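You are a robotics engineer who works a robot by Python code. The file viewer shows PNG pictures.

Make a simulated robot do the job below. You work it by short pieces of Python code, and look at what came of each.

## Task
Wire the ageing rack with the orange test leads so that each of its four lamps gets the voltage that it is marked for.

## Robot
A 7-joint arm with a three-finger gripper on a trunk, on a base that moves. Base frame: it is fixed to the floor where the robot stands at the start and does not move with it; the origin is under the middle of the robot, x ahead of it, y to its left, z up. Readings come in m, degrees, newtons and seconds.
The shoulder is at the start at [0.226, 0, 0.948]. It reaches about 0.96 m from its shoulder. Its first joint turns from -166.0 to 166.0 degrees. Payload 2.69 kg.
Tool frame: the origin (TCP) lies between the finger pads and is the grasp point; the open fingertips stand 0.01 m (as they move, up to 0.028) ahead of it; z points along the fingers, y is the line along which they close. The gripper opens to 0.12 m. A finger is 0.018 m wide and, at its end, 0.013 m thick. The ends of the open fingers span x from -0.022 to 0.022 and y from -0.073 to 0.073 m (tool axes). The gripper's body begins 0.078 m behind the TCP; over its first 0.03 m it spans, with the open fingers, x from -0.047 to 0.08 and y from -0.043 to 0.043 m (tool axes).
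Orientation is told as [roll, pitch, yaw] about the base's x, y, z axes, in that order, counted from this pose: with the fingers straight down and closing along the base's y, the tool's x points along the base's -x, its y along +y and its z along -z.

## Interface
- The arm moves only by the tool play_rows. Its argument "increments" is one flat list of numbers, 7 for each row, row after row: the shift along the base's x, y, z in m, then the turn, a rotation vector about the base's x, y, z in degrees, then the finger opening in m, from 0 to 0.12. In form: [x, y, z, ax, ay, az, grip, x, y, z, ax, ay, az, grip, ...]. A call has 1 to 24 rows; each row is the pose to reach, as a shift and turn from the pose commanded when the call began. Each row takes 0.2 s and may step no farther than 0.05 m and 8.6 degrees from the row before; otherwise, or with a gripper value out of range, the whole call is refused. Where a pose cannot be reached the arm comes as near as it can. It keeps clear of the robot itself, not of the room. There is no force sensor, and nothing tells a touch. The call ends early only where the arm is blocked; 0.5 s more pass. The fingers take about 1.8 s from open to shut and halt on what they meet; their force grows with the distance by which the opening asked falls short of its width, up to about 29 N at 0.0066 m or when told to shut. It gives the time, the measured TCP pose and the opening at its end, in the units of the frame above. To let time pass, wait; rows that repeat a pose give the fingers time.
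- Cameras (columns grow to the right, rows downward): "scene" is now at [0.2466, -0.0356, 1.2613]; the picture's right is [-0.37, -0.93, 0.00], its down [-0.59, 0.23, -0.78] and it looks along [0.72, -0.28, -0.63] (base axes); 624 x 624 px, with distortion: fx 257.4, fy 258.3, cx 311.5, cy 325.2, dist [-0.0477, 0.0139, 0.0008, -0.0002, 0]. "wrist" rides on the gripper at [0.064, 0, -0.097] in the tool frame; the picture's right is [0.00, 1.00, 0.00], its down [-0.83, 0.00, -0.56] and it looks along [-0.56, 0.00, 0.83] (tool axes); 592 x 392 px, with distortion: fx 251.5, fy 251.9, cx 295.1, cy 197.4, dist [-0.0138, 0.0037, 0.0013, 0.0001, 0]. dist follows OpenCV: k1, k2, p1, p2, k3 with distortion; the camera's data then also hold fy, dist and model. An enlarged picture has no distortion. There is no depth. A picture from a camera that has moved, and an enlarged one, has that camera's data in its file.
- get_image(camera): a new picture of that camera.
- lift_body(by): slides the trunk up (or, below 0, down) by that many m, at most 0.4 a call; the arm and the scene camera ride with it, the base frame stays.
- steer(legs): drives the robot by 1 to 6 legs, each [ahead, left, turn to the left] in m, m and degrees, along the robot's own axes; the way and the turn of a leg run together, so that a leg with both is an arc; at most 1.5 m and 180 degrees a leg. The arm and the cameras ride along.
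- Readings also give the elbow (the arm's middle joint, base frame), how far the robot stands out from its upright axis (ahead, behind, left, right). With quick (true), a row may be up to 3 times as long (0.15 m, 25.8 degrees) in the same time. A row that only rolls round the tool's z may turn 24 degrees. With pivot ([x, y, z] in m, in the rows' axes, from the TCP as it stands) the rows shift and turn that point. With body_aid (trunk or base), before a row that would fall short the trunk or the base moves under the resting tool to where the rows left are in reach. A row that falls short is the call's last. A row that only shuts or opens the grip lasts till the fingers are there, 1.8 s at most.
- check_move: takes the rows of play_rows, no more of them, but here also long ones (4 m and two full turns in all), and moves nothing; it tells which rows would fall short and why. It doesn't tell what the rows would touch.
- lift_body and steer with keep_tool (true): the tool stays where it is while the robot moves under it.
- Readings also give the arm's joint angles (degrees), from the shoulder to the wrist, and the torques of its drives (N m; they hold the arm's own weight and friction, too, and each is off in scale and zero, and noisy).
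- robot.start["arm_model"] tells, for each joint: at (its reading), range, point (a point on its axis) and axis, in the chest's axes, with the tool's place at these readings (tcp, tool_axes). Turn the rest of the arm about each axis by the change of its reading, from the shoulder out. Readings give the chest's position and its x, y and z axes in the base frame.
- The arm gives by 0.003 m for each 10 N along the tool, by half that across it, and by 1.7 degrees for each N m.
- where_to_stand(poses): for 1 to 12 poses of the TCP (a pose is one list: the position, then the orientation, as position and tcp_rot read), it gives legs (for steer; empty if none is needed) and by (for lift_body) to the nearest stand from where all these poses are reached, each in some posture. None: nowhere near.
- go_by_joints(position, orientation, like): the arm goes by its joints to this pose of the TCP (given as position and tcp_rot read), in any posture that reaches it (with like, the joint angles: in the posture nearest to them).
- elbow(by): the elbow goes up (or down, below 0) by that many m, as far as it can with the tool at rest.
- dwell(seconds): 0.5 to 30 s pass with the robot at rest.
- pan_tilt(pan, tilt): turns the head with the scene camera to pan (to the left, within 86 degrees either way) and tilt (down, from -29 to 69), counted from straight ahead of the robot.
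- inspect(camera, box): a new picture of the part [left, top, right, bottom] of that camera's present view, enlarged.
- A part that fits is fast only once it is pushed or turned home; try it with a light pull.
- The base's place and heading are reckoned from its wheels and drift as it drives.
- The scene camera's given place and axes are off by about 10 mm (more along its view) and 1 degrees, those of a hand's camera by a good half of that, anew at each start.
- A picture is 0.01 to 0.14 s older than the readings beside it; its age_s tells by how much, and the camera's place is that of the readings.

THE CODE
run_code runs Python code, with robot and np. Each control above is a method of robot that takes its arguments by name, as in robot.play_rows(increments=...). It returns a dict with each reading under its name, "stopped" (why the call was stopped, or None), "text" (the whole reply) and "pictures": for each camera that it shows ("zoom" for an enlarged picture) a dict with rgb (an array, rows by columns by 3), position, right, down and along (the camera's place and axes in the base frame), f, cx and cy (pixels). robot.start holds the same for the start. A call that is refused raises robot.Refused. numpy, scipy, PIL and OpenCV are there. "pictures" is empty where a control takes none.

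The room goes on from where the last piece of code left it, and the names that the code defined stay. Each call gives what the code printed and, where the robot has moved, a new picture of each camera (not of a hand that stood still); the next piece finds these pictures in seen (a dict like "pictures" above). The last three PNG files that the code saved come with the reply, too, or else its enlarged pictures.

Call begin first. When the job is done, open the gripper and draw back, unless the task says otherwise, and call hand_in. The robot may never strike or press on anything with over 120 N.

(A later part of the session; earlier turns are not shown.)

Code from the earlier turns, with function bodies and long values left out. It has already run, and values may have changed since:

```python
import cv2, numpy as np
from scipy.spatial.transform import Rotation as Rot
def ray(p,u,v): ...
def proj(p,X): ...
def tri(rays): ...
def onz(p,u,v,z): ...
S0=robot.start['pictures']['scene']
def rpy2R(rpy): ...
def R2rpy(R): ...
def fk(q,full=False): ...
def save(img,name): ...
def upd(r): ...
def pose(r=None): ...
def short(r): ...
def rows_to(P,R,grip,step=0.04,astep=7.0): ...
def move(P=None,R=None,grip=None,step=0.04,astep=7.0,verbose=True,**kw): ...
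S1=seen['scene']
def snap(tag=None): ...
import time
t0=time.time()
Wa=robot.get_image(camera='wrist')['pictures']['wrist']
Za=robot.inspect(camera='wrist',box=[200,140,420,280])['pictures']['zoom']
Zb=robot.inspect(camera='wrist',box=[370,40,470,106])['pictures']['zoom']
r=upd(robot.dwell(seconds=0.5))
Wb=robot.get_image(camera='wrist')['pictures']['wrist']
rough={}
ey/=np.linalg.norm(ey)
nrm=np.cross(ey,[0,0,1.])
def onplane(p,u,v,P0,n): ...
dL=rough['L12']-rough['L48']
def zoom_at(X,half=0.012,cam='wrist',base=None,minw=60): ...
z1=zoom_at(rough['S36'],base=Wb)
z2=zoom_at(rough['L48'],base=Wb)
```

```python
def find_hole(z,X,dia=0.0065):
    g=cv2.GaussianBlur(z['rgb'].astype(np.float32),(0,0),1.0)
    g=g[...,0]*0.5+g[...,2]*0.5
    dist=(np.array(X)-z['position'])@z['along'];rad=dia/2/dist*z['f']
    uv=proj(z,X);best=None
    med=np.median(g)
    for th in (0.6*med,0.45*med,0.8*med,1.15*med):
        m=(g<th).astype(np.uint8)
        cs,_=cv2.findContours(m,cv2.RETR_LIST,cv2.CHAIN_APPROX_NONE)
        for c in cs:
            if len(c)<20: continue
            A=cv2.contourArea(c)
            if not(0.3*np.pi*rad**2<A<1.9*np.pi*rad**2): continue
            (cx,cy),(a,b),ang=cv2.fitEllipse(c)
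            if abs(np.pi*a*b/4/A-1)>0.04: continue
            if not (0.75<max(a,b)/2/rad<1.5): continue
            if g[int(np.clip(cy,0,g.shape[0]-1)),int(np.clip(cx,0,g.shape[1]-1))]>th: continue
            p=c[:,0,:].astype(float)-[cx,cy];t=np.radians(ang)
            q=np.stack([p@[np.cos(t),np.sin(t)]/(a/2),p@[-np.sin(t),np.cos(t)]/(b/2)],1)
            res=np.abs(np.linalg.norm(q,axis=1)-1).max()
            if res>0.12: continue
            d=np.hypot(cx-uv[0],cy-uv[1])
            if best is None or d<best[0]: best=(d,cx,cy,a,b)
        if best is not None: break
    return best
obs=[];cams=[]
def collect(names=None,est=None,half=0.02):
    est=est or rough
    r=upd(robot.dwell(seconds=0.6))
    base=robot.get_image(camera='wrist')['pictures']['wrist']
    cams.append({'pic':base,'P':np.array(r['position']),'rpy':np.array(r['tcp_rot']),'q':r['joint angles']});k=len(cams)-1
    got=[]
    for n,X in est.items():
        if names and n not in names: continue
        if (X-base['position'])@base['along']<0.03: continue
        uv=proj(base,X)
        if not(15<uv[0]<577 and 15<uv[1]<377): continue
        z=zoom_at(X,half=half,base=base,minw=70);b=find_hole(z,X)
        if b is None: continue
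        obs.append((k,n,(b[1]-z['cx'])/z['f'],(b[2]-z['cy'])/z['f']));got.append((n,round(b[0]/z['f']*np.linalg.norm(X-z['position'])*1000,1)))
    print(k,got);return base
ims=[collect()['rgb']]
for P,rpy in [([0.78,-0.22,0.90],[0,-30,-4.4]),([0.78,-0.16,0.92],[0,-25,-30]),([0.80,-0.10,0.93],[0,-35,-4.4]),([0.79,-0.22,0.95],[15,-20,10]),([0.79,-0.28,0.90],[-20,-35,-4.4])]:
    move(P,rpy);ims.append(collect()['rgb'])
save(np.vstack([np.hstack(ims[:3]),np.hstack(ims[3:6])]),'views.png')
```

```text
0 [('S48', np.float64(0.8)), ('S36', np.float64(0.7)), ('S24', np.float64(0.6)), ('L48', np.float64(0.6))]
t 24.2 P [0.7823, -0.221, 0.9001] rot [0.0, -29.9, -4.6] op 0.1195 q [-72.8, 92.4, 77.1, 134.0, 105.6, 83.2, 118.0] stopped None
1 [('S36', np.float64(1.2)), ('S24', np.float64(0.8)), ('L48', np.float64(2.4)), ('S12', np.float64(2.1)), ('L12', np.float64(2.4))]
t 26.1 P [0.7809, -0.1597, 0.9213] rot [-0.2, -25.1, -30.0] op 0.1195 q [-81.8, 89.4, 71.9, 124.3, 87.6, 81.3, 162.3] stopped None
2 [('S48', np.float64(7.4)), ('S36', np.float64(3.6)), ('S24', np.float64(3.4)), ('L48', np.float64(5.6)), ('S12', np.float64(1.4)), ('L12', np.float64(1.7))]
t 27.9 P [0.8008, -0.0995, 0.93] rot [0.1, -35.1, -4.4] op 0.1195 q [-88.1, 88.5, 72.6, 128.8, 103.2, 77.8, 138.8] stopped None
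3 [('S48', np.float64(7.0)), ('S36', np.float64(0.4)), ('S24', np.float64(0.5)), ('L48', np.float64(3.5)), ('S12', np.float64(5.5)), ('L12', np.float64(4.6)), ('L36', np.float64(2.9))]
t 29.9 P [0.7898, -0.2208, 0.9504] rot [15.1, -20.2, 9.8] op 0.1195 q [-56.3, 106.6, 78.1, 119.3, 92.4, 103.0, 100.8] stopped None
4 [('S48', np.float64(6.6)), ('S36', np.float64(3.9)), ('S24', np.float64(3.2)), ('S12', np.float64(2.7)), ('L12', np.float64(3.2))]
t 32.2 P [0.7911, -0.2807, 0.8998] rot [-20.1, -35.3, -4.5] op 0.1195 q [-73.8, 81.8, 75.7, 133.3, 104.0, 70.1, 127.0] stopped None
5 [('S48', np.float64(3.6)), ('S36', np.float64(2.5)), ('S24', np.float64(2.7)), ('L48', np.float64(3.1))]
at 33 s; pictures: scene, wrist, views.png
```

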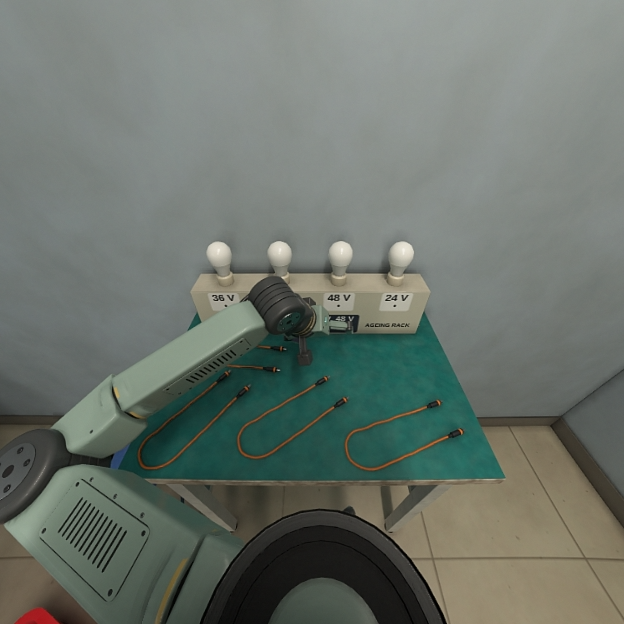

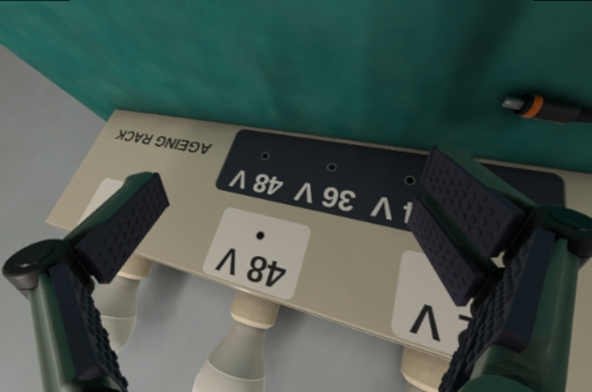

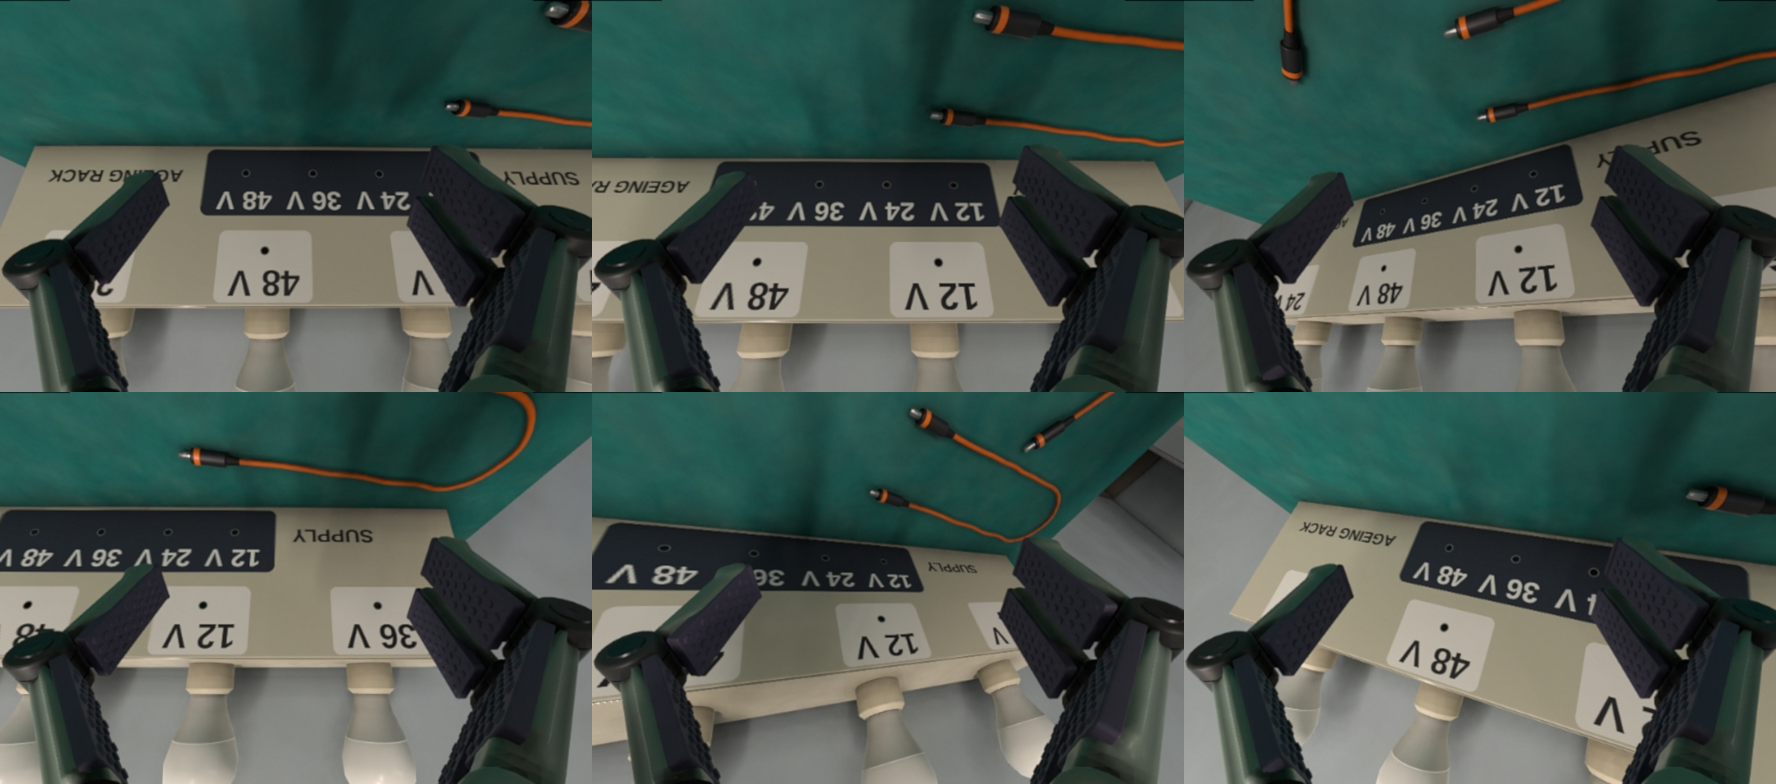

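```python
ims=[]
for P,rpy in [([0.79,-0.33,0.90],[0,-20,20]),([0.78,-0.42,0.92],[0,-30,-4.4]),([0.78,-0.45,0.93],[0,-10,15]),([0.78,-0.38,0.93],[0,-10,-30]),([0.80,-0.30,0.88],[0,0,-4.4]),([0.72,-0.26,0.92],[0,-45,-4.4])]:
    move(P,rpy);ims.append(collect()['rgb'])
save(np.vstack([np.hstack(ims[:3]),np.hstack(ims[3:6])]),'views.png')
from scipy.optimize import least_squares
names=['S12','S24','S36','S48','L36','L12','L48','L24']
def camRT(p):
    Rm=np.stack([p['right'],p['down'],p['along']],1).astype(float)
    U,_,Vt=np.linalg.svd(Rm);return U@Vt,np.array(p['position'],float)
def solve(sp=0.0005,sr=0.15,fitf=False):
    nc=len(cams)
    def unpack(x): return x[:3],x[3:6],x[6:30].reshape(8,3),x[30:30+6*nc].reshape(nc,6),x[-1]
    RT=[camRT(c['pic']) for c in cams]
    def res(x):
        dt,dr,X,e,sf=unpack(x);dR=Rot.from_rotvec(dr).as_matrix();out=[]
        C=[]
        for k in range(nc):
            Rm,t=RT[k];E=Rot.from_rotvec(e[k,3:]).as_matrix();Pk=cams[k]['P']
            C.append((E@Rm@dR,Pk+E@(t+Rm@dt-Pk)+e[k,:3]))
        for k,n,a,b in obs:
            Rm,t=C[k];c=Rm.T@(X[names.index(n)]-t)
            out+=[(c[0]/c[2]*(1+sf)-a)/0.0004,(c[1]/c[2]*(1+sf)-b)/0.0004]
        return np.concatenate([out,(e[:,:3]/sp).ravel(),(e[:,3:]/np.radians(sr)).ravel(),dt/0.006,dr/0.012,[sf/(0.01 if fitf else 1e-6)]])
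    x0=np.concatenate([np.zeros(6),np.array([rough[n] for n in names]).ravel(),np.zeros(6*nc+1)])
    s=least_squares(res,x0,x_scale=1e-3)
    cov=np.linalg.inv(s.jac.T@s.jac)
    return unpack(s.x),s,np.sqrt(np.diag(cov))
for ff in (False,True):
    (dt,dr,X,e,sf),s,sd=solve(fitf=ff)
    print('dt',dt,'dr',np.degrees(dr),'sf',sf,'sd',sd[:3],np.degrees(sd[3:6]));print(X);print('pix rms',s.fun[:2*len(obs)].std(),'cost',s.cost)
    print(np.c_[e[:,:3]*1000,np.degrees(e[:,3:])].round(2))
```

```text
t 34.5 P [0.7904, -0.329, 0.8998] rot [-0.2, -19.9, 20.1] op 0.1195 q [-45.8, 99.6, 79.8, 119.4, 96.4, 96.9, 82.5] stopped None
6 [('S48', np.float64(4.2)), ('S36', np.float64(2.1)), ('S24', np.float64(1.9)), ('L48', np.float64(2.9)), ('S12', np.float64(2.0)), ('L12', np.float64(2.5))]
t 36.3 P [0.7807, -0.4181, 0.9205] rot [0.2, -30.2, -4.7] op 0.1195 q [-38.4, 101.3, 79.2, 124.0, 104.8, 90.6, 94.1] stopped None
7 [('S48', np.float64(2.1)), ('S24', np.float64(2.3)), ('S12', np.float64(9.3)), ('L24', np.float64(5.8))]
t 38.0 P [0.7808, -0.4501, 0.9311] rot [0.3, -10.0, 14.8] op 0.1195 q [-27.7, 103.7, 79.8, 103.4, 84.1, 97.8, 84.1] stopped None
8 [('S48', np.float64(7.5)), ('S36', np.float64(27.7)), ('L48', np.float64(5.4)), ('L24', np.float64(3.8))]
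t 40.4 P [0.7813, -0.3803, 0.9297] rot [-0.1, -10.2, -30.0] op 0.1195 q [-42.3, 97.5, 73.8, 111.6, 84.1, 94.8, 134.9] stopped None
9 [('S48', np.float64(3.2)), ('S24', np.float64(2.2)), ('L24', np.float64(7.1))]
t 42.3 P [0.7995, -0.2995, 0.8798] rot [-0.1, -0.2, -4.6] op 0.1195 q [-48.3, 95.4, 80.3, 106.4, 82.2, 97.6, 121.1] stopped None
10 [('S48', np.float64(5.5)), ('S36', np.float64(4.1)), ('S24', np.float64(4.2)), ('L48', np.float64(4.8))]
PROBLEM t: 44.6
position: [0.7323, -0.2655, 0.9148]
tcp_rot: [-0.2, -38.6, -4.3]
opening: 0.1195
joint angles: [-70.9, 94.5, 74.2, 146.9, 111.8, 85.6, 102.9]
joint torques: [0.56, 13.1, -8.14, -2.24, 0.91, -0.1, 0.0]
elbow: [0.5022, 0.0984, 1.0555]
out of reach, approached as far as the arm can: row 7 (row 7: joint 4 at its end (1 is at the shoulder); short by 0.015 m and 7.0 degrees)
joints allow a turn about the tool's z of: [70.0, -290.0]
trunk travel left (down, up): [-0.599, 0.014]
robot x, y, heading: [0.102, -0.2017, -4.4]
stands out: [0.658, 0.306, 0.387, 0.306]
chest position: [0.2271, -0.2098, 1.0228]
chest axes: [[0.997, -0.0774, -0.0001], [0.0774, 0.997, 0.0001], [0.0001, -0.0001, 1.0]]
head pan, tilt: [0.0, 42.1]
11 [('S48', np.float64(1.2)), ('S36', np.float64(0.6)), ('S24', np.float64(0.7)), ('L48', np.float64(1.3)), ('S12', np.float64(1.6)), ('L12', np.float64(1.3))]
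code15:28: RuntimeWarning: invalid value encountered in sqrt
  return unpack(s.x),s,np.sqrt(np.diag(cov))
dt [ 0.004  -0.0006  0.0052] dr [ 1.2026 -0.0965  1.5523] sf 3.6307410585121833e-09 sd [0.0007 0.0008 0.0006] [0.15   0.1037 0.0978]
[[ 0.8965 -0.1606  0.8303]
 [ 0.8904 -0.2239  0.8282]
 [ 0.8839 -0.2869  0.8271]
 [ 0.8811 -0.3532  0.821 ]
 [ 1.7545  0.1969  0.6559]
 [ 0.8948 -0.184   0.9028]
 [ 0.8817 -0.3333  0.8966]
 [ 0.872  -0.4864  0.8983]]
pix rms 12.357834338927766 cost 10128.335783713332
[[-0.02  1.53 -2.3   0.84  0.11 -0.41]
 [ 0.85 -0.25 -0.9   0.79 -0.7   0.16]
 [ 0.05 -2.6   1.04  0.35 -0.32  0.53]
 [ 0.46 -1.67  3.28  0.84 -1.06  0.57]
 [ 3.62  0.16 -1.36  0.66 -0.44 -0.43]
 [-0.22  0.85 -2.53  0.66  0.07 -0.02]
 [-0.98  0.16 -3.79  1.34 -1.29  0.03]
 [-1.25 -3.14  2.87 -0.38  1.74 -0.11]
 [-2.02  1.2   5.73 -4.51  1.48  0.47]
 [ 1.04  1.81  2.77 -1.15  1.55  0.62]
 [-1.13  1.17 -4.36  0.87 -1.2   0.38]
 [-0.4   0.78 -0.44  0.71 -0.26 -0.39]]
dt [ 0.0038  0.0001 -0.0003] dr [ 0.8984 -0.1539  1.5256] sf 0.023251321764050557 sd [0.0007 0.0008 0.0008] [0.1528 0.104  0.0979]
[[  0.8971  -0.1615   0.8321]
 [  0.8909  -0.2248   0.8303]
 [  0.8842  -0.2876   0.8293]
 [  0.8812  -0.3536   0.8234]
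 [108.0558  28.268  -31.1581]
 [  0.8949  -0.1847   0.9047]
 [  0.8816  -0.334    0.899 ]
 [  0.8726  -0.4865   0.8999]]
pix rms 12.346922754765334 cost 10086.779499976088
[[-0.21  1.37 -2.    0.83  0.08 -0.36]
 [ 0.94 -0.44 -0.78  0.73 -0.69  0.16]
 [-0.31 -2.08  1.16  0.3  -0.42  0.36]
 [ 0.92 -1.78  3.42  0.73 -0.85  0.51]
 [ 3.49  0.03 -1.33  0.59 -0.39 -0.29]
 [-0.    0.3  -2.36  0.68  0.02 -0.15]
 [-0.97 -0.13 -3.72  1.31 -1.31  0.14]
 [-1.08 -2.67  2.57 -0.34  1.65 -0.08]
 [-1.92  1.17  5.87 -4.35  1.74  0.54]
 [ 1.5   2.36  2.44 -1.1   1.54  0.55]
 [-1.18  1.16 -5.21  0.87 -1.53  0.31]
 [-1.17  0.71 -0.07  0.66 -0.22 -0.36]]
at 45 s; pictures: scene, wrist, views.png
```

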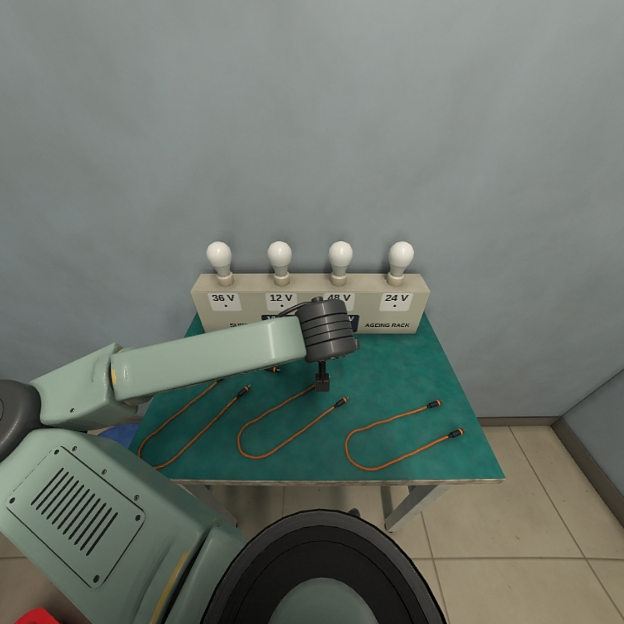

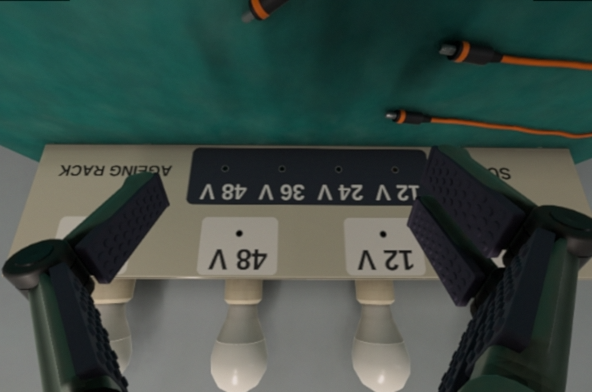

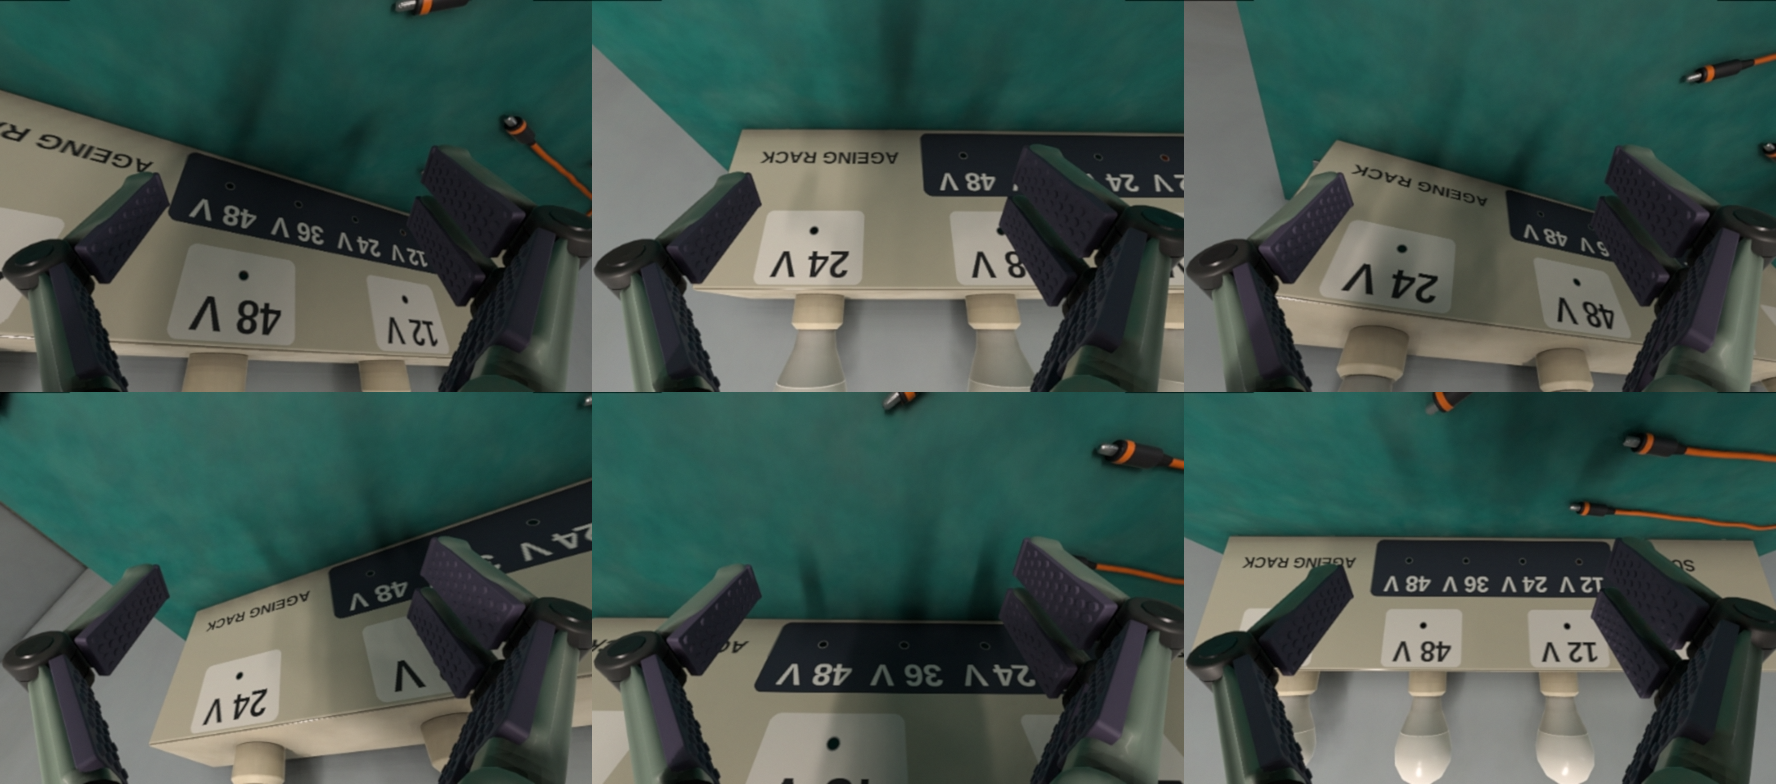

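```python
obs=[o for o in obs if not(o[0]==8 and o[1]=='S36')]
def solve(sp=0.0005,sr=0.15,fitf=False):
    nc=len(cams)
    def unpack(x): return x[:3],x[3:6],x[6:30].reshape(8,3),x[30:30+6*nc].reshape(nc,6),x[-1]
    RT=[camRT(c['pic']) for c in cams]
    def res(x):
        dt,dr,X,e,sf=unpack(x);dR=Rot.from_rotvec(dr).as_matrix();out=[]
        C=[]
        for k in range(nc):
            Rm,t=RT[k];E=Rot.from_rotvec(e[k,3:]).as_matrix();Pk=cams[k]['P']
            C.append((E@Rm@dR,Pk+E@(t+Rm@dt-Pk)+e[k,:3]))
        for k,n,a,b in obs:
            Rm,t=C[k];c=Rm.T@(X[names.index(n)]-t)
            out+=[(c[0]/c[2]*(1+sf)-a)/0.0004,(c[1]/c[2]*(1+sf)-b)/0.0004]
        return np.concatenate([out,(e[:,:3]/sp).ravel(),(e[:,3:]/np.radians(sr)).ravel(),dt/0.006,dr/0.012,[sf/(0.01 if fitf else 1e-6)],(X[4]-2*X[5]+X[6])/0.003])
    x0=np.concatenate([np.zeros(6),np.array([rough[n] for n in names]).ravel(),np.zeros(6*nc+1)])
    s=least_squares(res,x0,x_scale=1e-3)
    cov=np.linalg.inv(s.jac.T@s.jac)
    return unpack(s.x),s,np.sqrt(np.diag(cov))
for ff in (True,False):
    (dt,dr,X,e,sf),s,sd=solve(fitf=ff)
    print('dt',dt,'dr',np.degrees(dr),'sf',sf,'sd',sd[:3],np.degrees(sd[3:6]));print(X);print('pix rms',s.fun[:2*len(obs)].std(),'cost',s.cost)
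    print(np.c_[e[:,:3]*1000,np.degrees(e[:,3:])].round(2))
print(s.fun[:2*len(obs)].round(1))
```

```text
dt [ 0.0021 -0.0027  0.005 ] dr [-0.4129 -0.1927  0.2192] sf -0.0013331122243147964 sd [0.0007 0.0008 0.0008] [0.1533 0.1037 0.0975]
[[ 0.8969 -0.1644  0.8319]
 [ 0.8909 -0.228   0.8319]
 [ 0.8851 -0.2917  0.8319]
 [ 0.8792 -0.3554  0.8319]
 [ 0.9087 -0.0361  0.9048]
 [ 0.895  -0.1853  0.9048]
 [ 0.8812 -0.3345  0.9048]
 [ 0.8674 -0.4838  0.9047]]
pix rms 0.225341213570349 cost 24.040930915029833
[[ 0.2   0.54 -0.38 -0.06  0.06  0.08]
 [ 0.03 -0.2   0.03  0.06 -0.01 -0.06]
 [-0.04 -0.93  0.36 -0.04 -0.06 -0.07]
 [ 0.31  0.96  0.36 -0.07 -0.01  0.03]
 [-0.08 -0.18 -0.65 -0.05  0.06 -0.04]
 [-0.56 -0.32 -0.2   0.02  0.05 -0.05]
 [ 0.56  0.17  0.08  0.01 -0.07 -0.04]
 [-0.22 -1.29  0.    0.01 -0.01 -0.08]
 [-0.18  0.57  0.36  0.07 -0.01  0.11]
 [ 0.98  1.14 -0.06  0.03 -0.1   0.04]
 [-0.52 -0.35  0.02 -0.    0.06  0.05]
 [-0.49 -0.12  0.07  0.02  0.   -0.01]]
dt [ 0.0021 -0.0027  0.0047] dr [-0.4279 -0.1938  0.2181] sf -2.2451373260586595e-10 sd [0.0007 0.0008 0.0006] [0.1508 0.1037 0.0975]
[[ 0.897  -0.1644  0.832 ]
 [ 0.891  -0.2281  0.832 ]
 [ 0.8851 -0.2917  0.832 ]
 [ 0.8792 -0.3554  0.832 ]
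 [ 0.9088 -0.0361  0.9049]
 [ 0.895  -0.1853  0.9049]
 [ 0.8812 -0.3345  0.9049]
 [ 0.8675 -0.4839  0.9048]]
pix rms 0.22661946731400187 cost 24.190726855781552
[[ 0.19  0.53 -0.37 -0.06  0.06  0.08]
 [ 0.03 -0.21  0.04  0.05 -0.01 -0.06]
 [-0.06 -0.9   0.37 -0.04 -0.06 -0.08]
 [ 0.33  0.95  0.38 -0.07  0.    0.03]
 [-0.08 -0.19 -0.65 -0.05  0.07 -0.03]
 [-0.54 -0.34 -0.2   0.03  0.04 -0.06]
 [ 0.56  0.15  0.08  0.01 -0.07 -0.03]
 [-0.21 -1.27  0.    0.01 -0.01 -0.08]
 [-0.18  0.57  0.36  0.08  0.    0.11]
 [ 1.    1.18 -0.07  0.03 -0.11  0.03]
 [-0.52 -0.35 -0.03 -0.    0.04  0.05]
 [-0.54 -0.12  0.09  0.02  0.   -0.01]]
[-0.2  0.   0.1  0.  -0.1  0.   0.4 -0.2 -0.3 -0.   0.1  0.   0.1 -0.1
  0.1  0.2 -0.1 -0.1  0.  -0.1  0.1  0.  -0.2  0.   0.1  0.2  0.1 -0.
 -0.5  0.1 -0.3 -0.3  0.1  0.4  0.1 -0.1  0.1  0.  -0.   0.   0.4  0.1
  0.   0.   0.1 -0.1 -0.1  0.1  0.2  0.1 -0.2  0.1 -0.  -0.3 -0.1  0.2
  0.1 -0.4  0.1  0.1 -0.3 -0.1 -0.4  0.3  0.1  0.1  0.3  0.1  0.2 -0.3
  0.1  0.2 -0.3 -0.1 -0.6  0.1  0.1  0.1  0.1 -0.1 -0.1 -0.2 -0.  -0.3
  0.1  0.3  0.1  0.   0.9 -0.3 -0.3  0.2  0.   0.1  0.1  0.1  0.3 -0.1
 -0.1 -0.3 -0.3  0.1  0.2 -0.1 -0.3 -0.1  0.2  0.2 -0.3 -0.1 -0.3 -0.5
  0.5  0.5]
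at 45 s; pictures: none, as the robot has not moved
```

```python
SOCK=dict(zip(names,X));DT=dt.copy();DR=Rot.from_rotvec(dr).as_matrix()
def fix(p):
    if p.get('fixed'): return p
    Rm,t=camRT(p);q=dict(p);Rn=Rm@DR
    q['position']=t+Rm@DT;q['right'],q['down'],q['along']=Rn[:,0],Rn[:,1],Rn[:,2];q['fixed']=True
    return q
V=SOCK['L36']-SOCK['L24'];V[2]=0;V/=np.linalg.norm(V);U=np.cross(V,[0,0,1.]);ZZ=np.array([0,0,1.])
O=(SOCK['S24']+SOCK['S36'])/2;O[2]=0
YAW=np.degrees(np.arctan2(U[1],U[0]));print(U,V,O,YAW)
RK=np.stack([U,V,ZZ],1)
def toR(X): return (np.array(X)-O)@RK
def frR(x): return O+RK@np.array(x,float)
for n in names: print(n,toR(SOCK[n]))
A=fix(Wa);B=fix(Wb);ZA=fix(Za)
print('bottom',toR(onplane(B,300,148,O,U)),toR(onplane(ZA,300,53,O,U)),'top',toR(onplane(B,300,307,O,U)),toR(onplane(ZA,300,320,O,U)))
print('corner',toR(onplane(A,95,157,O,U)),toR(onplane(A,522,160,O,U)))
zt=toR(onplane(ZA,300,320,O,U))[2]
print('back',toR(onz(ZA,300,374,zt)),'holder front',toR(onz(ZA,148,341,zt)),toR(onz(ZA,105,357,zt)),toR(onz(ZA,192,357,zt)))
# camera pose in tool frame
Ts=[]
for c in cams:
    Rm,t=camRT(fix(c['pic']));Rt=rpy2R(c['rpy']);Ts.append(np.r_[Rt.T@(t-c['P']),Rot.from_matrix(Rt.T@Rm).as_rotvec()])
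Ts=np.array(Ts);print(Ts.mean(0),Ts.std(0))
CAM_t=Ts.mean(0)[:3];CAM_R=Rot.from_rotvec(Ts.mean(0)[3:]).as_matrix();print(CAM_R)
r=move([0.70,-0.27,1.02],[0,15,YAW])
```

```text
[ 0.9958 -0.0919  0.    ] [0.0919 0.9958 0.    ] [ 0.888  -0.2599  0.    ] -5.2702173622340736
S12 [0.0001 0.0959 0.832 ]
S24 [-0.     0.032  0.832]
S36 [ 0.    -0.032  0.832]
S48 [-0.     -0.0959  0.832 ]
L36 [0.0001 0.2247 0.9049]
L12 [0.     0.0749 0.9049]
L48 [ 0.     -0.0749  0.9049]
L24 [ 0.0001 -0.2249  0.9048]
bottom [ 0.     -0.0446  0.8046] [-0.      0.0009  0.8011] top [-0.     -0.046   0.9497] [-0.     -0.0049  0.9476]
corner [-0.     -0.3096  0.8024] [0.     0.3082 0.8054]
back [0.0949 0.0016 0.9476] holder front [ 0.0309 -0.0733  0.9476] [ 0.0587 -0.0982  0.9476] [ 0.0591 -0.0549  0.9476]
[ 0.0637  0.0014 -0.0912 -0.4674 -0.469   1.5194] [0.0007 0.001  0.0007 0.0012 0.0015 0.0011]
[[-0.0001 -0.8266 -0.5628]
 [ 1.      0.0005 -0.0009]
 [ 0.001  -0.5628  0.8266]]
t 47.2 P [0.6996, -0.2703, 1.0201] rot [0.1, 15.3, -5.4] op 0.1195 q [-53.7, 108.9, 69.8, 105.2, 52.2, 111.4, 119.1] stopped None
at 47 s; pictures: scene, wrist
```

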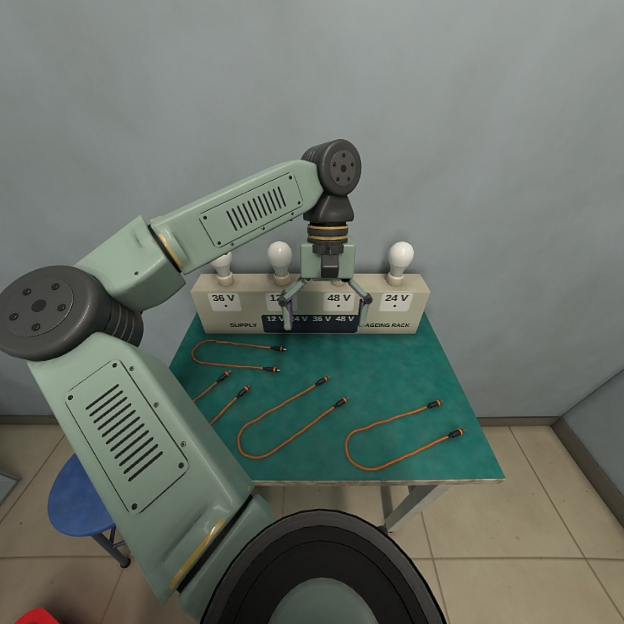

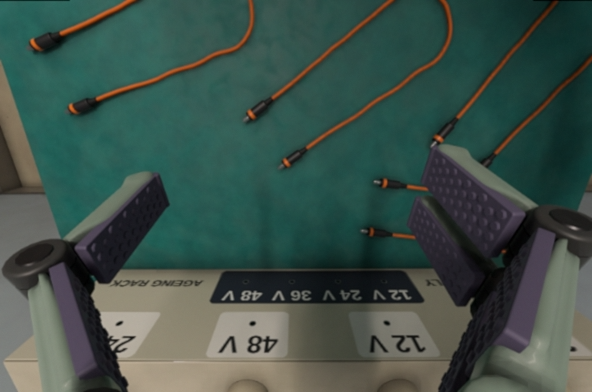

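```python
OV1=fix(seen['wrist'])
r=move([0.72,-0.25,1.05],[-15,0,YAW+90],grip=0.016)
r=upd(robot.dwell(seconds=1.5));print(r['text'])
Sg=robot.get_image(camera='scene')['pictures']['scene']
P,R=pose()
uv=proj(Sg,P+R@[0,0,-0.07]);print(uv)
Zg=robot.inspect(camera='scene',box=[int(uv[0]-85),int(uv[1]-95),int(uv[0]+85),int(uv[1]+75)])['pictures']['zoom']
```

```text
t 50.3 P [0.7196, -0.2509, 1.0496] rot [-14.8, 0.3, 84.7] op 0.0157 q [-69.5, 113.7, 59.4, 120.2, 66.3, 93.8, 31.5] stopped None
t: 51.8
position: [0.7197, -0.2508, 1.0497]
tcp_rot: [-14.9, 0.3, 84.6]
opening: 0.0157
joint angles: [-69.5, 113.7, 59.4, 120.2, 66.3, 93.8, 31.7]
joint torques: [0.17, 12.39, -8.27, -5.46, 0.35, -0.24, -0.04]
elbow: [0.4913, 0.0613, 1.1837]
trunk travel left (down, up): [-0.599, 0.014]
robot x, y, heading: [0.102, -0.2017, -4.4]
stands out: [0.648, 0.306, 0.361, 0.306]
chest position: [0.2275, -0.2095, 1.0236]
chest axes: [[0.997, -0.0773, 0.0], [0.0773, 0.997, 0.0], [0.0, 0.0, 1.0]]
head pan, tilt: [0.0, 42.1]
[312.4871 276.1199]
at 52 s; pictures: scene, wrist, 164_zoom.png
```

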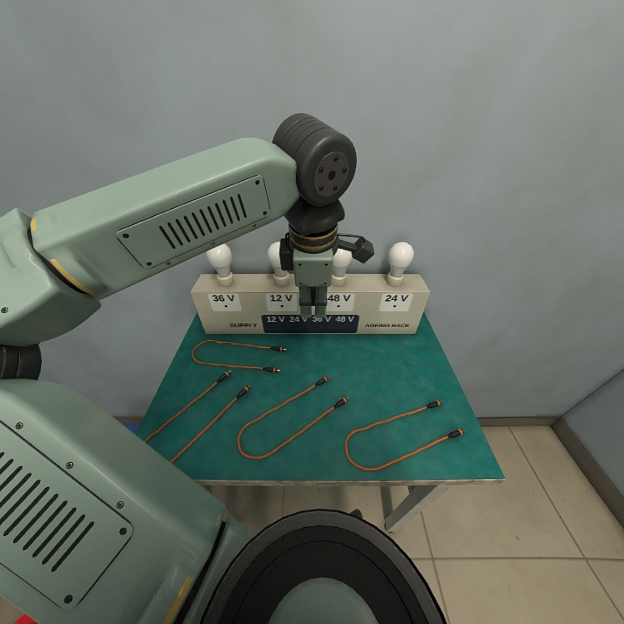

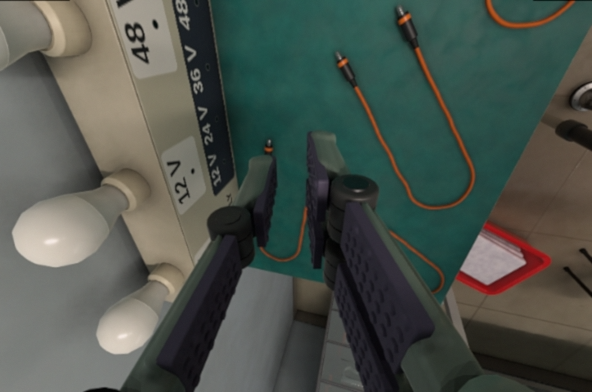

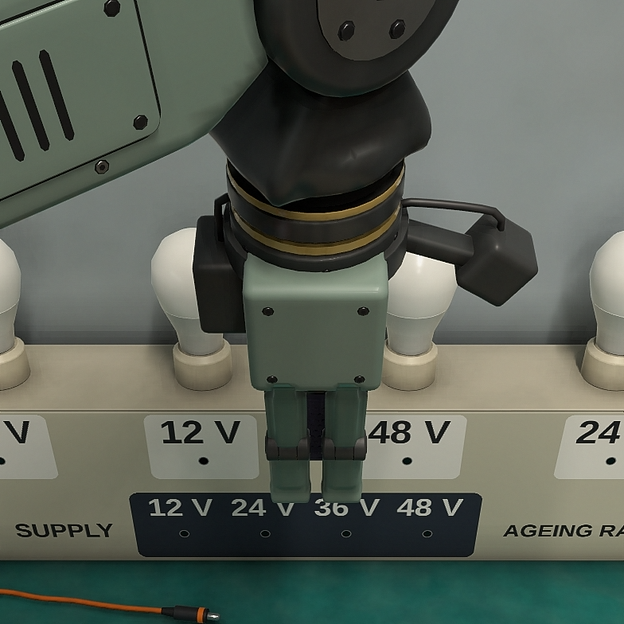

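```python
def toolcam(z):
    q=dict(z);q['position']=CAM_t;q['right'],q['down'],q['along']=CAM_R[:,0],CAM_R[:,1],CAM_R[:,2];q['fixed']=True;return q
Zf=robot.inspect(camera='wrist',box=[220,115,380,221])['pictures']['zoom']
Zf2=robot.inspect(camera='wrist',box=[180,180,400,326])['pictures']['zoom']
r=move([0.72,-0.25,1.02],[12,0,YAW+90],grip=0.016)
r=upd(robot.dwell(seconds=0.6));print(r['text'])
Sg2=robot.get_image(camera='scene')['pictures']['scene']
P2,R2=pose();Pg,Rg=P,R
uv=proj(Sg2,P2+R2@[0,0,-0.06]);print(uv)
Zg2=robot.inspect(camera='scene',box=[int(uv[0]-65),int(uv[1]-65),int(uv[0]+65),int(uv[1]+65)])['pictures']['zoom']
```

```text
t 53.1 P [0.7213, -0.2505, 1.0204] rot [12.3, 0.1, 84.5] op 0.0153 q [-57.4, 113.2, 73.1, 103.8, 53.0, 106.9, 36.6] stopped None
t: 53.7
position: [0.7215, -0.251, 1.0207]
tcp_rot: [12.2, 0.2, 84.6]
opening: 0.0153
joint angles: [-57.4, 113.3, 73.0, 103.8, 53.0, 106.8, 36.5]
joint torques: [0.22, 15.3, -9.49, -3.7, -0.33, 0.2, -0.05]
elbow: [0.55, 0.0218, 1.1725]
trunk travel left (down, up): [-0.599, 0.014]
robot x, y, heading: [0.102, -0.2017, -4.4]
stands out: [0.728, 0.306, 0.329, 0.306]
chest position: [0.2275, -0.2095, 1.0236]
chest axes: [[0.997, -0.0773, 0.0], [0.0773, 0.997, 0.0], [0.0, 0.0, 1.0]]
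head pan, tilt: [0.0, 42.1]
[312.8059 285.1068]
at 54 s; pictures: scene, wrist, 166_zoom.png, 167_zoom.png, 171_zoom.png
```

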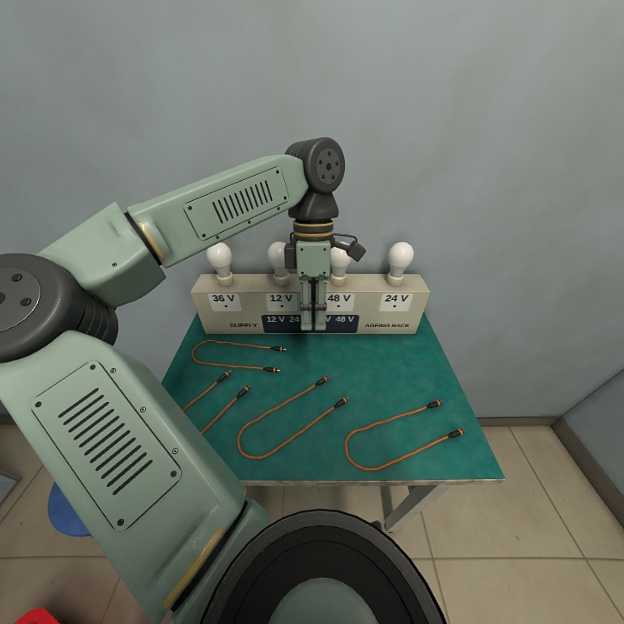

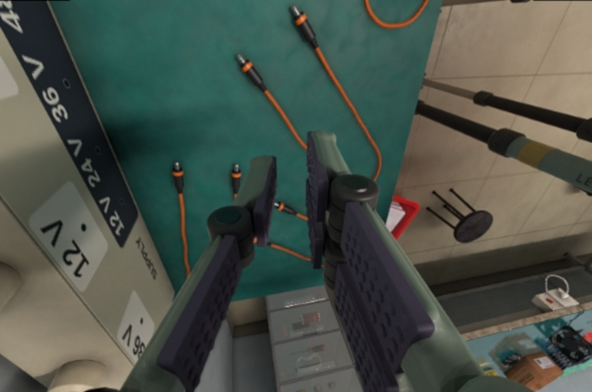

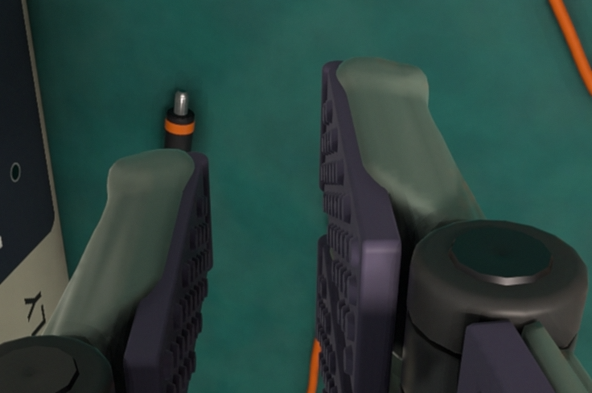

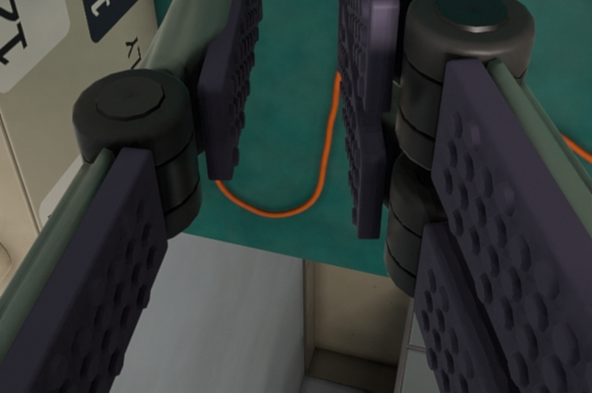

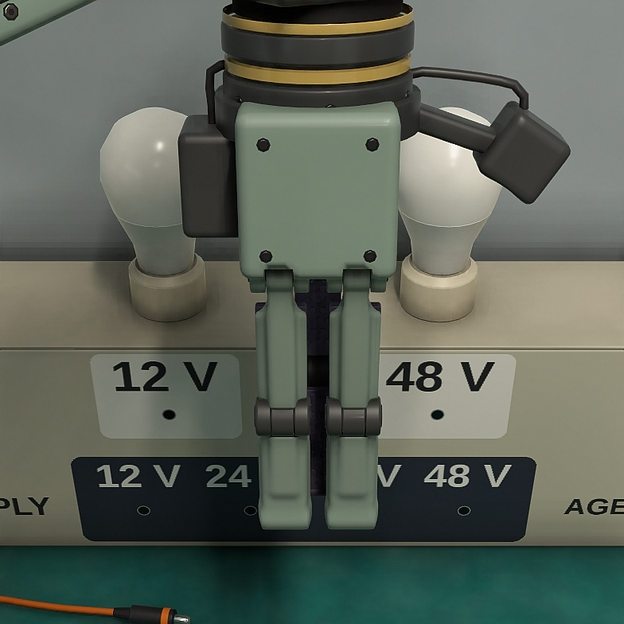

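```python
tf=toolcam(Zf);tf2=toolcam(Zf2)
ex=np.array([1.,0,0]);ey_=np.array([0,1.,0])
print('near finger tip',onplane(tf,326,63,ex*0.022,ex),onplane(tf,380,59,ex*0.021,ex),onplane(tf,427,70,ex*0.021,ex))
print('single tip',onplane(tf,205,154,ex*0.009,ex),onplane(tf,160,150,ex*0.008,ex))
print('near pad root',onplane(tf,362,243,ex*0.022,ex),'far pad tip', onplane(tf,319,239,-ex*0.004,ex),'near pad tip far corner',onplane(tf,320,186,ex*0.004,ex))
def intool(z,P,R):
    q=dict(z);q['position']=R.T@(z['position']-P)
    for k in('right','down','along'): q[k]=R.T@z[k]
    return q
g2=intool(Zg2,P2,R2);g1=intool(Zg,Pg,Rg)
print(g2['position'])
for nm,a,b in [('tipL',(262,528),(273,502)),('tipR',(376,528),(360,502)),('screwBL',(265,256),(271,379)),('screwBR',(371,256),(359,379)),('screwTL',(263,145),(268,311)),('box',(186,236),(203,332)),('box2',(238,236),(245,332)),('cam',(530,203),(498,305))]:
    print(nm,tri([ray(g2,*a),ray(g1,*b)]))
```

```text
near finger tip [0.022  0.0076 0.0257] [0.021 0.015 0.03 ] [0.021  0.0208 0.0258]
single tip [ 0.009  -0.0087  0.026 ] [ 0.008  -0.0153  0.0295]
near pad root [ 0.022   0.0088 -0.0203] far pad tip [-0.004   0.0073  0.0251] near pad tip far corner [0.004  0.0073 0.0262]
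[ 0.0052  0.4285 -0.2249]
tipL (array([-0.021 ,  0.0142,  0.0239]), [0.00021234692053221906, 0.00021234692053220488])
tipR (array([0.0238, 0.0141, 0.0234]), [0.0004508033195975585, 0.00045080331959754873])
screwBL (array([-0.0161,  0.0382, -0.0953]), [0.0001565988153307206, 0.00015659881533072585])
screwBR (array([ 0.0185,  0.0381, -0.0955]), [0.0001284099337271514, 0.0001284099337271501])
screwTL (array([-0.0158,  0.0386, -0.1315]), [0.0004203811529005902, 0.0004203811529005929])
box (array([-0.0452,  0.0109, -0.0933]), [0.0001996902133413485, 0.0001996902133413488])
box2 (array([-0.0275,  0.0109, -0.0934]), [0.00030950382706496847, 0.0003095038270649749])
cam (array([ 0.0744,  0.0062, -0.1042]), [0.00021635814545583853, 0.00021635814545582768])
at 54 s; pictures: none, as the robot has not moved
```

```python
ZP=0.807
pl={'A1':(78,107),'A2':(42,43),'B1':(290,160),'B2':(256,113),'C1':(443,133),'C2':(487,162),'D1':(375,233),'D2':(388,184)}
PL={k:onz(OV1,*uv,ZP) for k,uv in pl.items()}
for k in PL: print(k,PL[k],toR(PL[k]))
def settle(s=0.6): return upd(robot.dwell(seconds=s))
def wpic(): return robot.get_image(camera='wrist')['pictures']['wrist']
move([0.72,-0.27,0.98],[0,0,YAW+40],grip=0.07)
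move(PL['B1']+[0,0,0.06],[0,0,YAW+40]);settle()
b=wpic();Zp1=fix(zoom_at(PL['B1']+[-0.002,0.002,0],half=0.028,base=fix(b)));
move(PL['B1']+[0,0,0.06],[0,20,YAW+40]);settle()
b=wpic();Zp2=fix(zoom_at(PL['B1']+[-0.002,0.002,0],half=0.028,base=fix(b)));
move(PL['B1']+[0,0,0.06],[0,-25,YAW+40]);settle()
b=wpic();Zp3=fix(zoom_at(PL['B1']+[-0.002,0.002,0],half=0.028,base=fix(b)));
```

```text
A1 [ 0.6308 -0.5231  0.807 ] [-0.232  -0.2857  0.807 ]
A2 [ 0.5617 -0.5384  0.807 ] [-0.2994 -0.3073  0.807 ]
B1 [ 0.7194 -0.2774  0.807 ] [-0.1663 -0.033   0.807 ]
B2 [ 0.6591 -0.3121  0.807 ] [-0.2232 -0.073   0.807 ]
C1 [ 0.7041 -0.0864  0.807 ] [-0.1991  0.1559  0.807 ]
C2 [ 0.7459 -0.0266  0.807 ] [-0.163   0.2192  0.807 ]
D1 [ 0.833  -0.1695  0.807 ] [-0.0631  0.085   0.807 ]
D2 [ 0.7632 -0.1528  0.807 ] [-0.1342  0.0951  0.807 ]
t 55.7 P [0.721, -0.2701, 0.9805] rot [0.2, 0.1, 34.6] op 0.0705 q [-58.1, 105.1, 68.6, 115.6, 66.5, 102.0, 78.1] stopped None
t 56.8 P [0.7196, -0.2773, 0.8683] rot [0.3, 0.1, 34.6] op 0.0705 q [-58.1, 97.5, 81.0, 122.9, 78.6, 93.6, 75.2] stopped None
t 58.4 P [0.7197, -0.2782, 0.8672] rot [-0.1, 20.3, 34.4] op 0.0705 q [-58.0, 90.7, 80.6, 111.0, 65.4, 97.2, 85.0] stopped None
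t 60.8 P [0.7208, -0.2779, 0.8672] rot [0.0, -24.9, 34.7] op 0.0705 q [-53.7, 106.7, 85.9, 135.5, 96.7, 93.9, 58.7] stopped None
at 61 s; pictures: scene, wrist, 177_zoom.png, 181_zoom.png, 185_zoom.png
```

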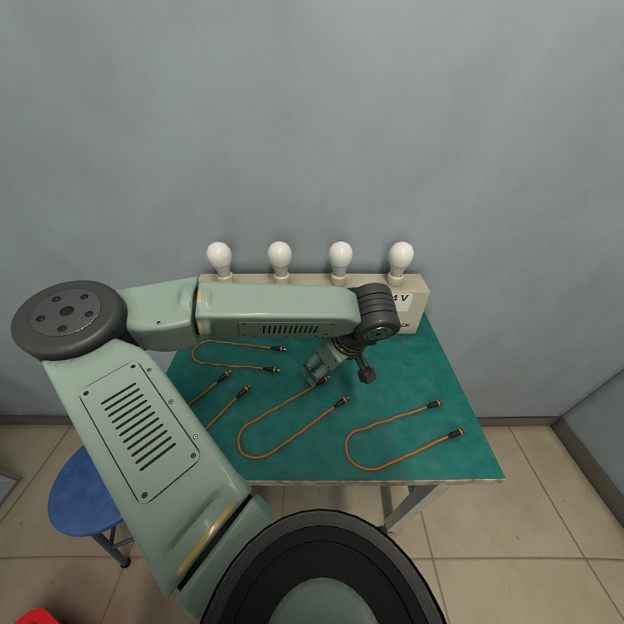

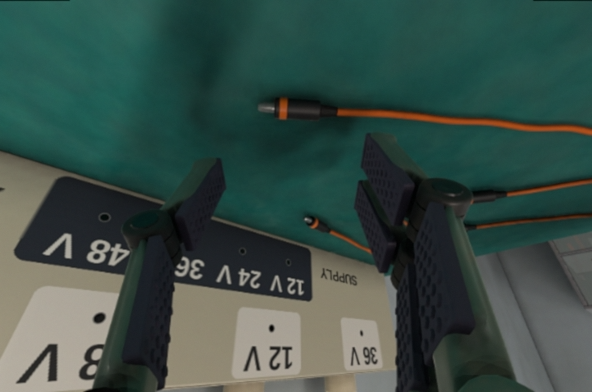

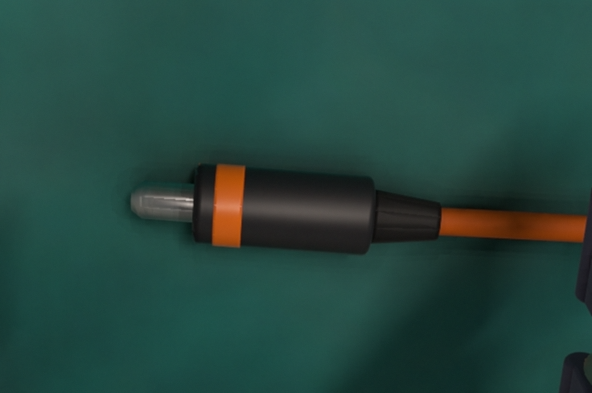

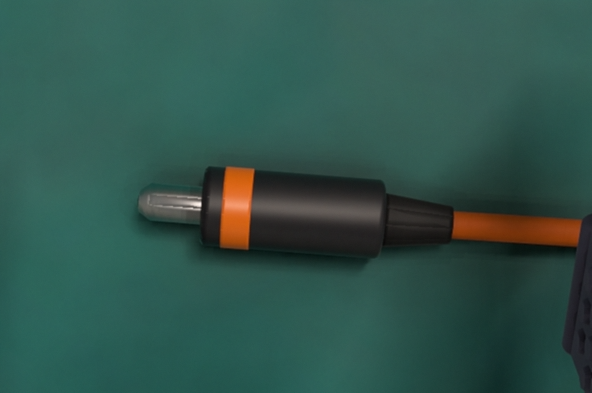

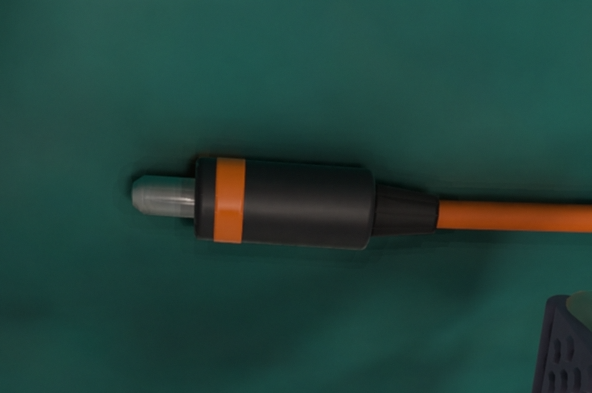

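```python
F={'tip':[(130,203.5),(138.5,202),(131.5,194.5)],'sh':[(193,203.5),(201.5,205.5),(195,198)],'r0':[(213.5,205.5),(222,207.5),(215.5,199.5)],'r1':[(243,206.5),(252,209.5),(245,200.5)],'be':[(374,215.5),(384,219),(374,208.5)],'tail':[(441,221),(453.5,224.5),(438.5,214.5)]}
FP={}
for k,v in F.items():
    FP[k],e=tri([ray(z,*uv) for z,uv in zip((Zp1,Zp2,Zp3),v)]);print(k,FP[k],np.round(e,4),np.linalg.norm(FP[k]-FP['tip']))
for z,w in zip((Zp1,Zp2,Zp3),[(84,78,37,41,29),(83,78,37,40,30),(86,81,39,41,30)]):
    d=(FP['r1']-z['position'])@z['along'];print(np.array(w)*d/z['f'])
# lead lengths from the head camera
def leadlen(p,pts,z=0.803):
    Q=np.array([onz(p,*uv,z) for uv in pts]);return np.linalg.norm(np.diff(Q,axis=0),axis=1).sum()
print('A',leadlen(S0,[(420,331),(400,343),(385,351),(373,360),(369,368),(374,377),(385,382),(398,380),(415,369),(430,356),(442,346)]))
print('B',leadlen(S1,[(353,357),(330,374),(318,385),(302,396),(297,405),(302,417),(314,422),(328,419),(345,403),(360,386),(376,371)]))
print('C',leadlen(S1,[(260,367),(245,385),(225,405),(207,424),(201,435),(205,445),(216,449),(233,444),(245,430),(265,403),(284,377)]))
print('D',leadlen(S1,[(300,336),(270,337),(240,337),(228,341),(223,348),(229,354),(245,356),(270,355),(299,352)]))
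```

```text
tip [ 0.732  -0.2941  0.8053] [0.0006 0.0006 0.0003] 0.0
sh [ 0.727  -0.2863  0.8054] [0.0005 0.0006 0.0001] 0.009198823547973991
r0 [ 0.7256 -0.2837  0.8053] [0.0005 0.0006 0.0001] 0.012184301299207409
r1 [ 0.7234 -0.2799  0.8051] [0.0005 0.0006 0.0001] 0.016515070320522487
be [ 0.7137 -0.2633  0.8051] [0.0004 0.0006 0.0002] 0.035757457655292
tail [ 0.7087 -0.2548  0.8054] [0.0004 0.0009 0.0004] 0.04566280128794764
[0.0123 0.0114 0.0054 0.006  0.0042]
[0.0121 0.0113 0.0054 0.0058 0.0044]
[0.0126 0.0119 0.0057 0.006  0.0044]
A 0.48349128123990937
B 0.49404789539659905
C 0.48699559062297576
D 0.4742076901869574
at 61 s; pictures: none, as the robot has not moved
```

```python
def gam(img,g=0.55): return (255*(img/255.)**g).astype(np.uint8)
move(PL['B1']+[0,0,0.045],[0,10,YAW+36]);settle()
b=fix(wpic())
Zq1=fix(zoom_at((FP['tip']+FP['r1'])/2,half=0.009,base=b,minw=30))
Zq2=fix(zoom_at((FP['be']+FP['tail'])/2,half=0.009,base=b,minw=30))
Zq3=fix(zoom_at((FP['tip']+FP['tail'])/2,half=0.018,base=b,minw=30))
save(np.vstack([np.hstack([gam(Zq1['rgb']),gam(Zq2['rgb'])]),np.hstack([gam(Zq3['rgb']),b['rgb'][:392].repeat(1,0)[list(range(392))+[391]][:Zq3['rgb'].shape[0]]])]),'plug.png')
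for z in (Zq1,Zq2,Zq3): print(z['f'],(FP['r1']-z['position'])@z['along'],z['rgb'].shape)
Sb=S1
for uv in [(222,345),(276,345),(249,372),(249,345)]: print(toR(onplane(A,*uv,O+U*0.053,U)))
```

```text
t 62.9 P [0.7202, -0.277, 0.8522] rot [-0.1, 10.3, 30.4] op 0.0705 q [-58.3, 94.0, 83.0, 117.2, 72.9, 93.5, 85.0] stopped None
3380.6 0.1540220827080329 (393, 592, 3)
3380.6 0.1540220827080329 (393, 592, 3)
1670.0 0.1540220827080329 (393, 592, 3)
[ 0.053  -0.1073  1.0344]
[ 0.053  -0.0455  1.0346]
[ 0.053  -0.0742  1.06  ]
[ 0.053  -0.0764  1.0345]
at 64 s; pictures: scene, wrist, plug.png
```

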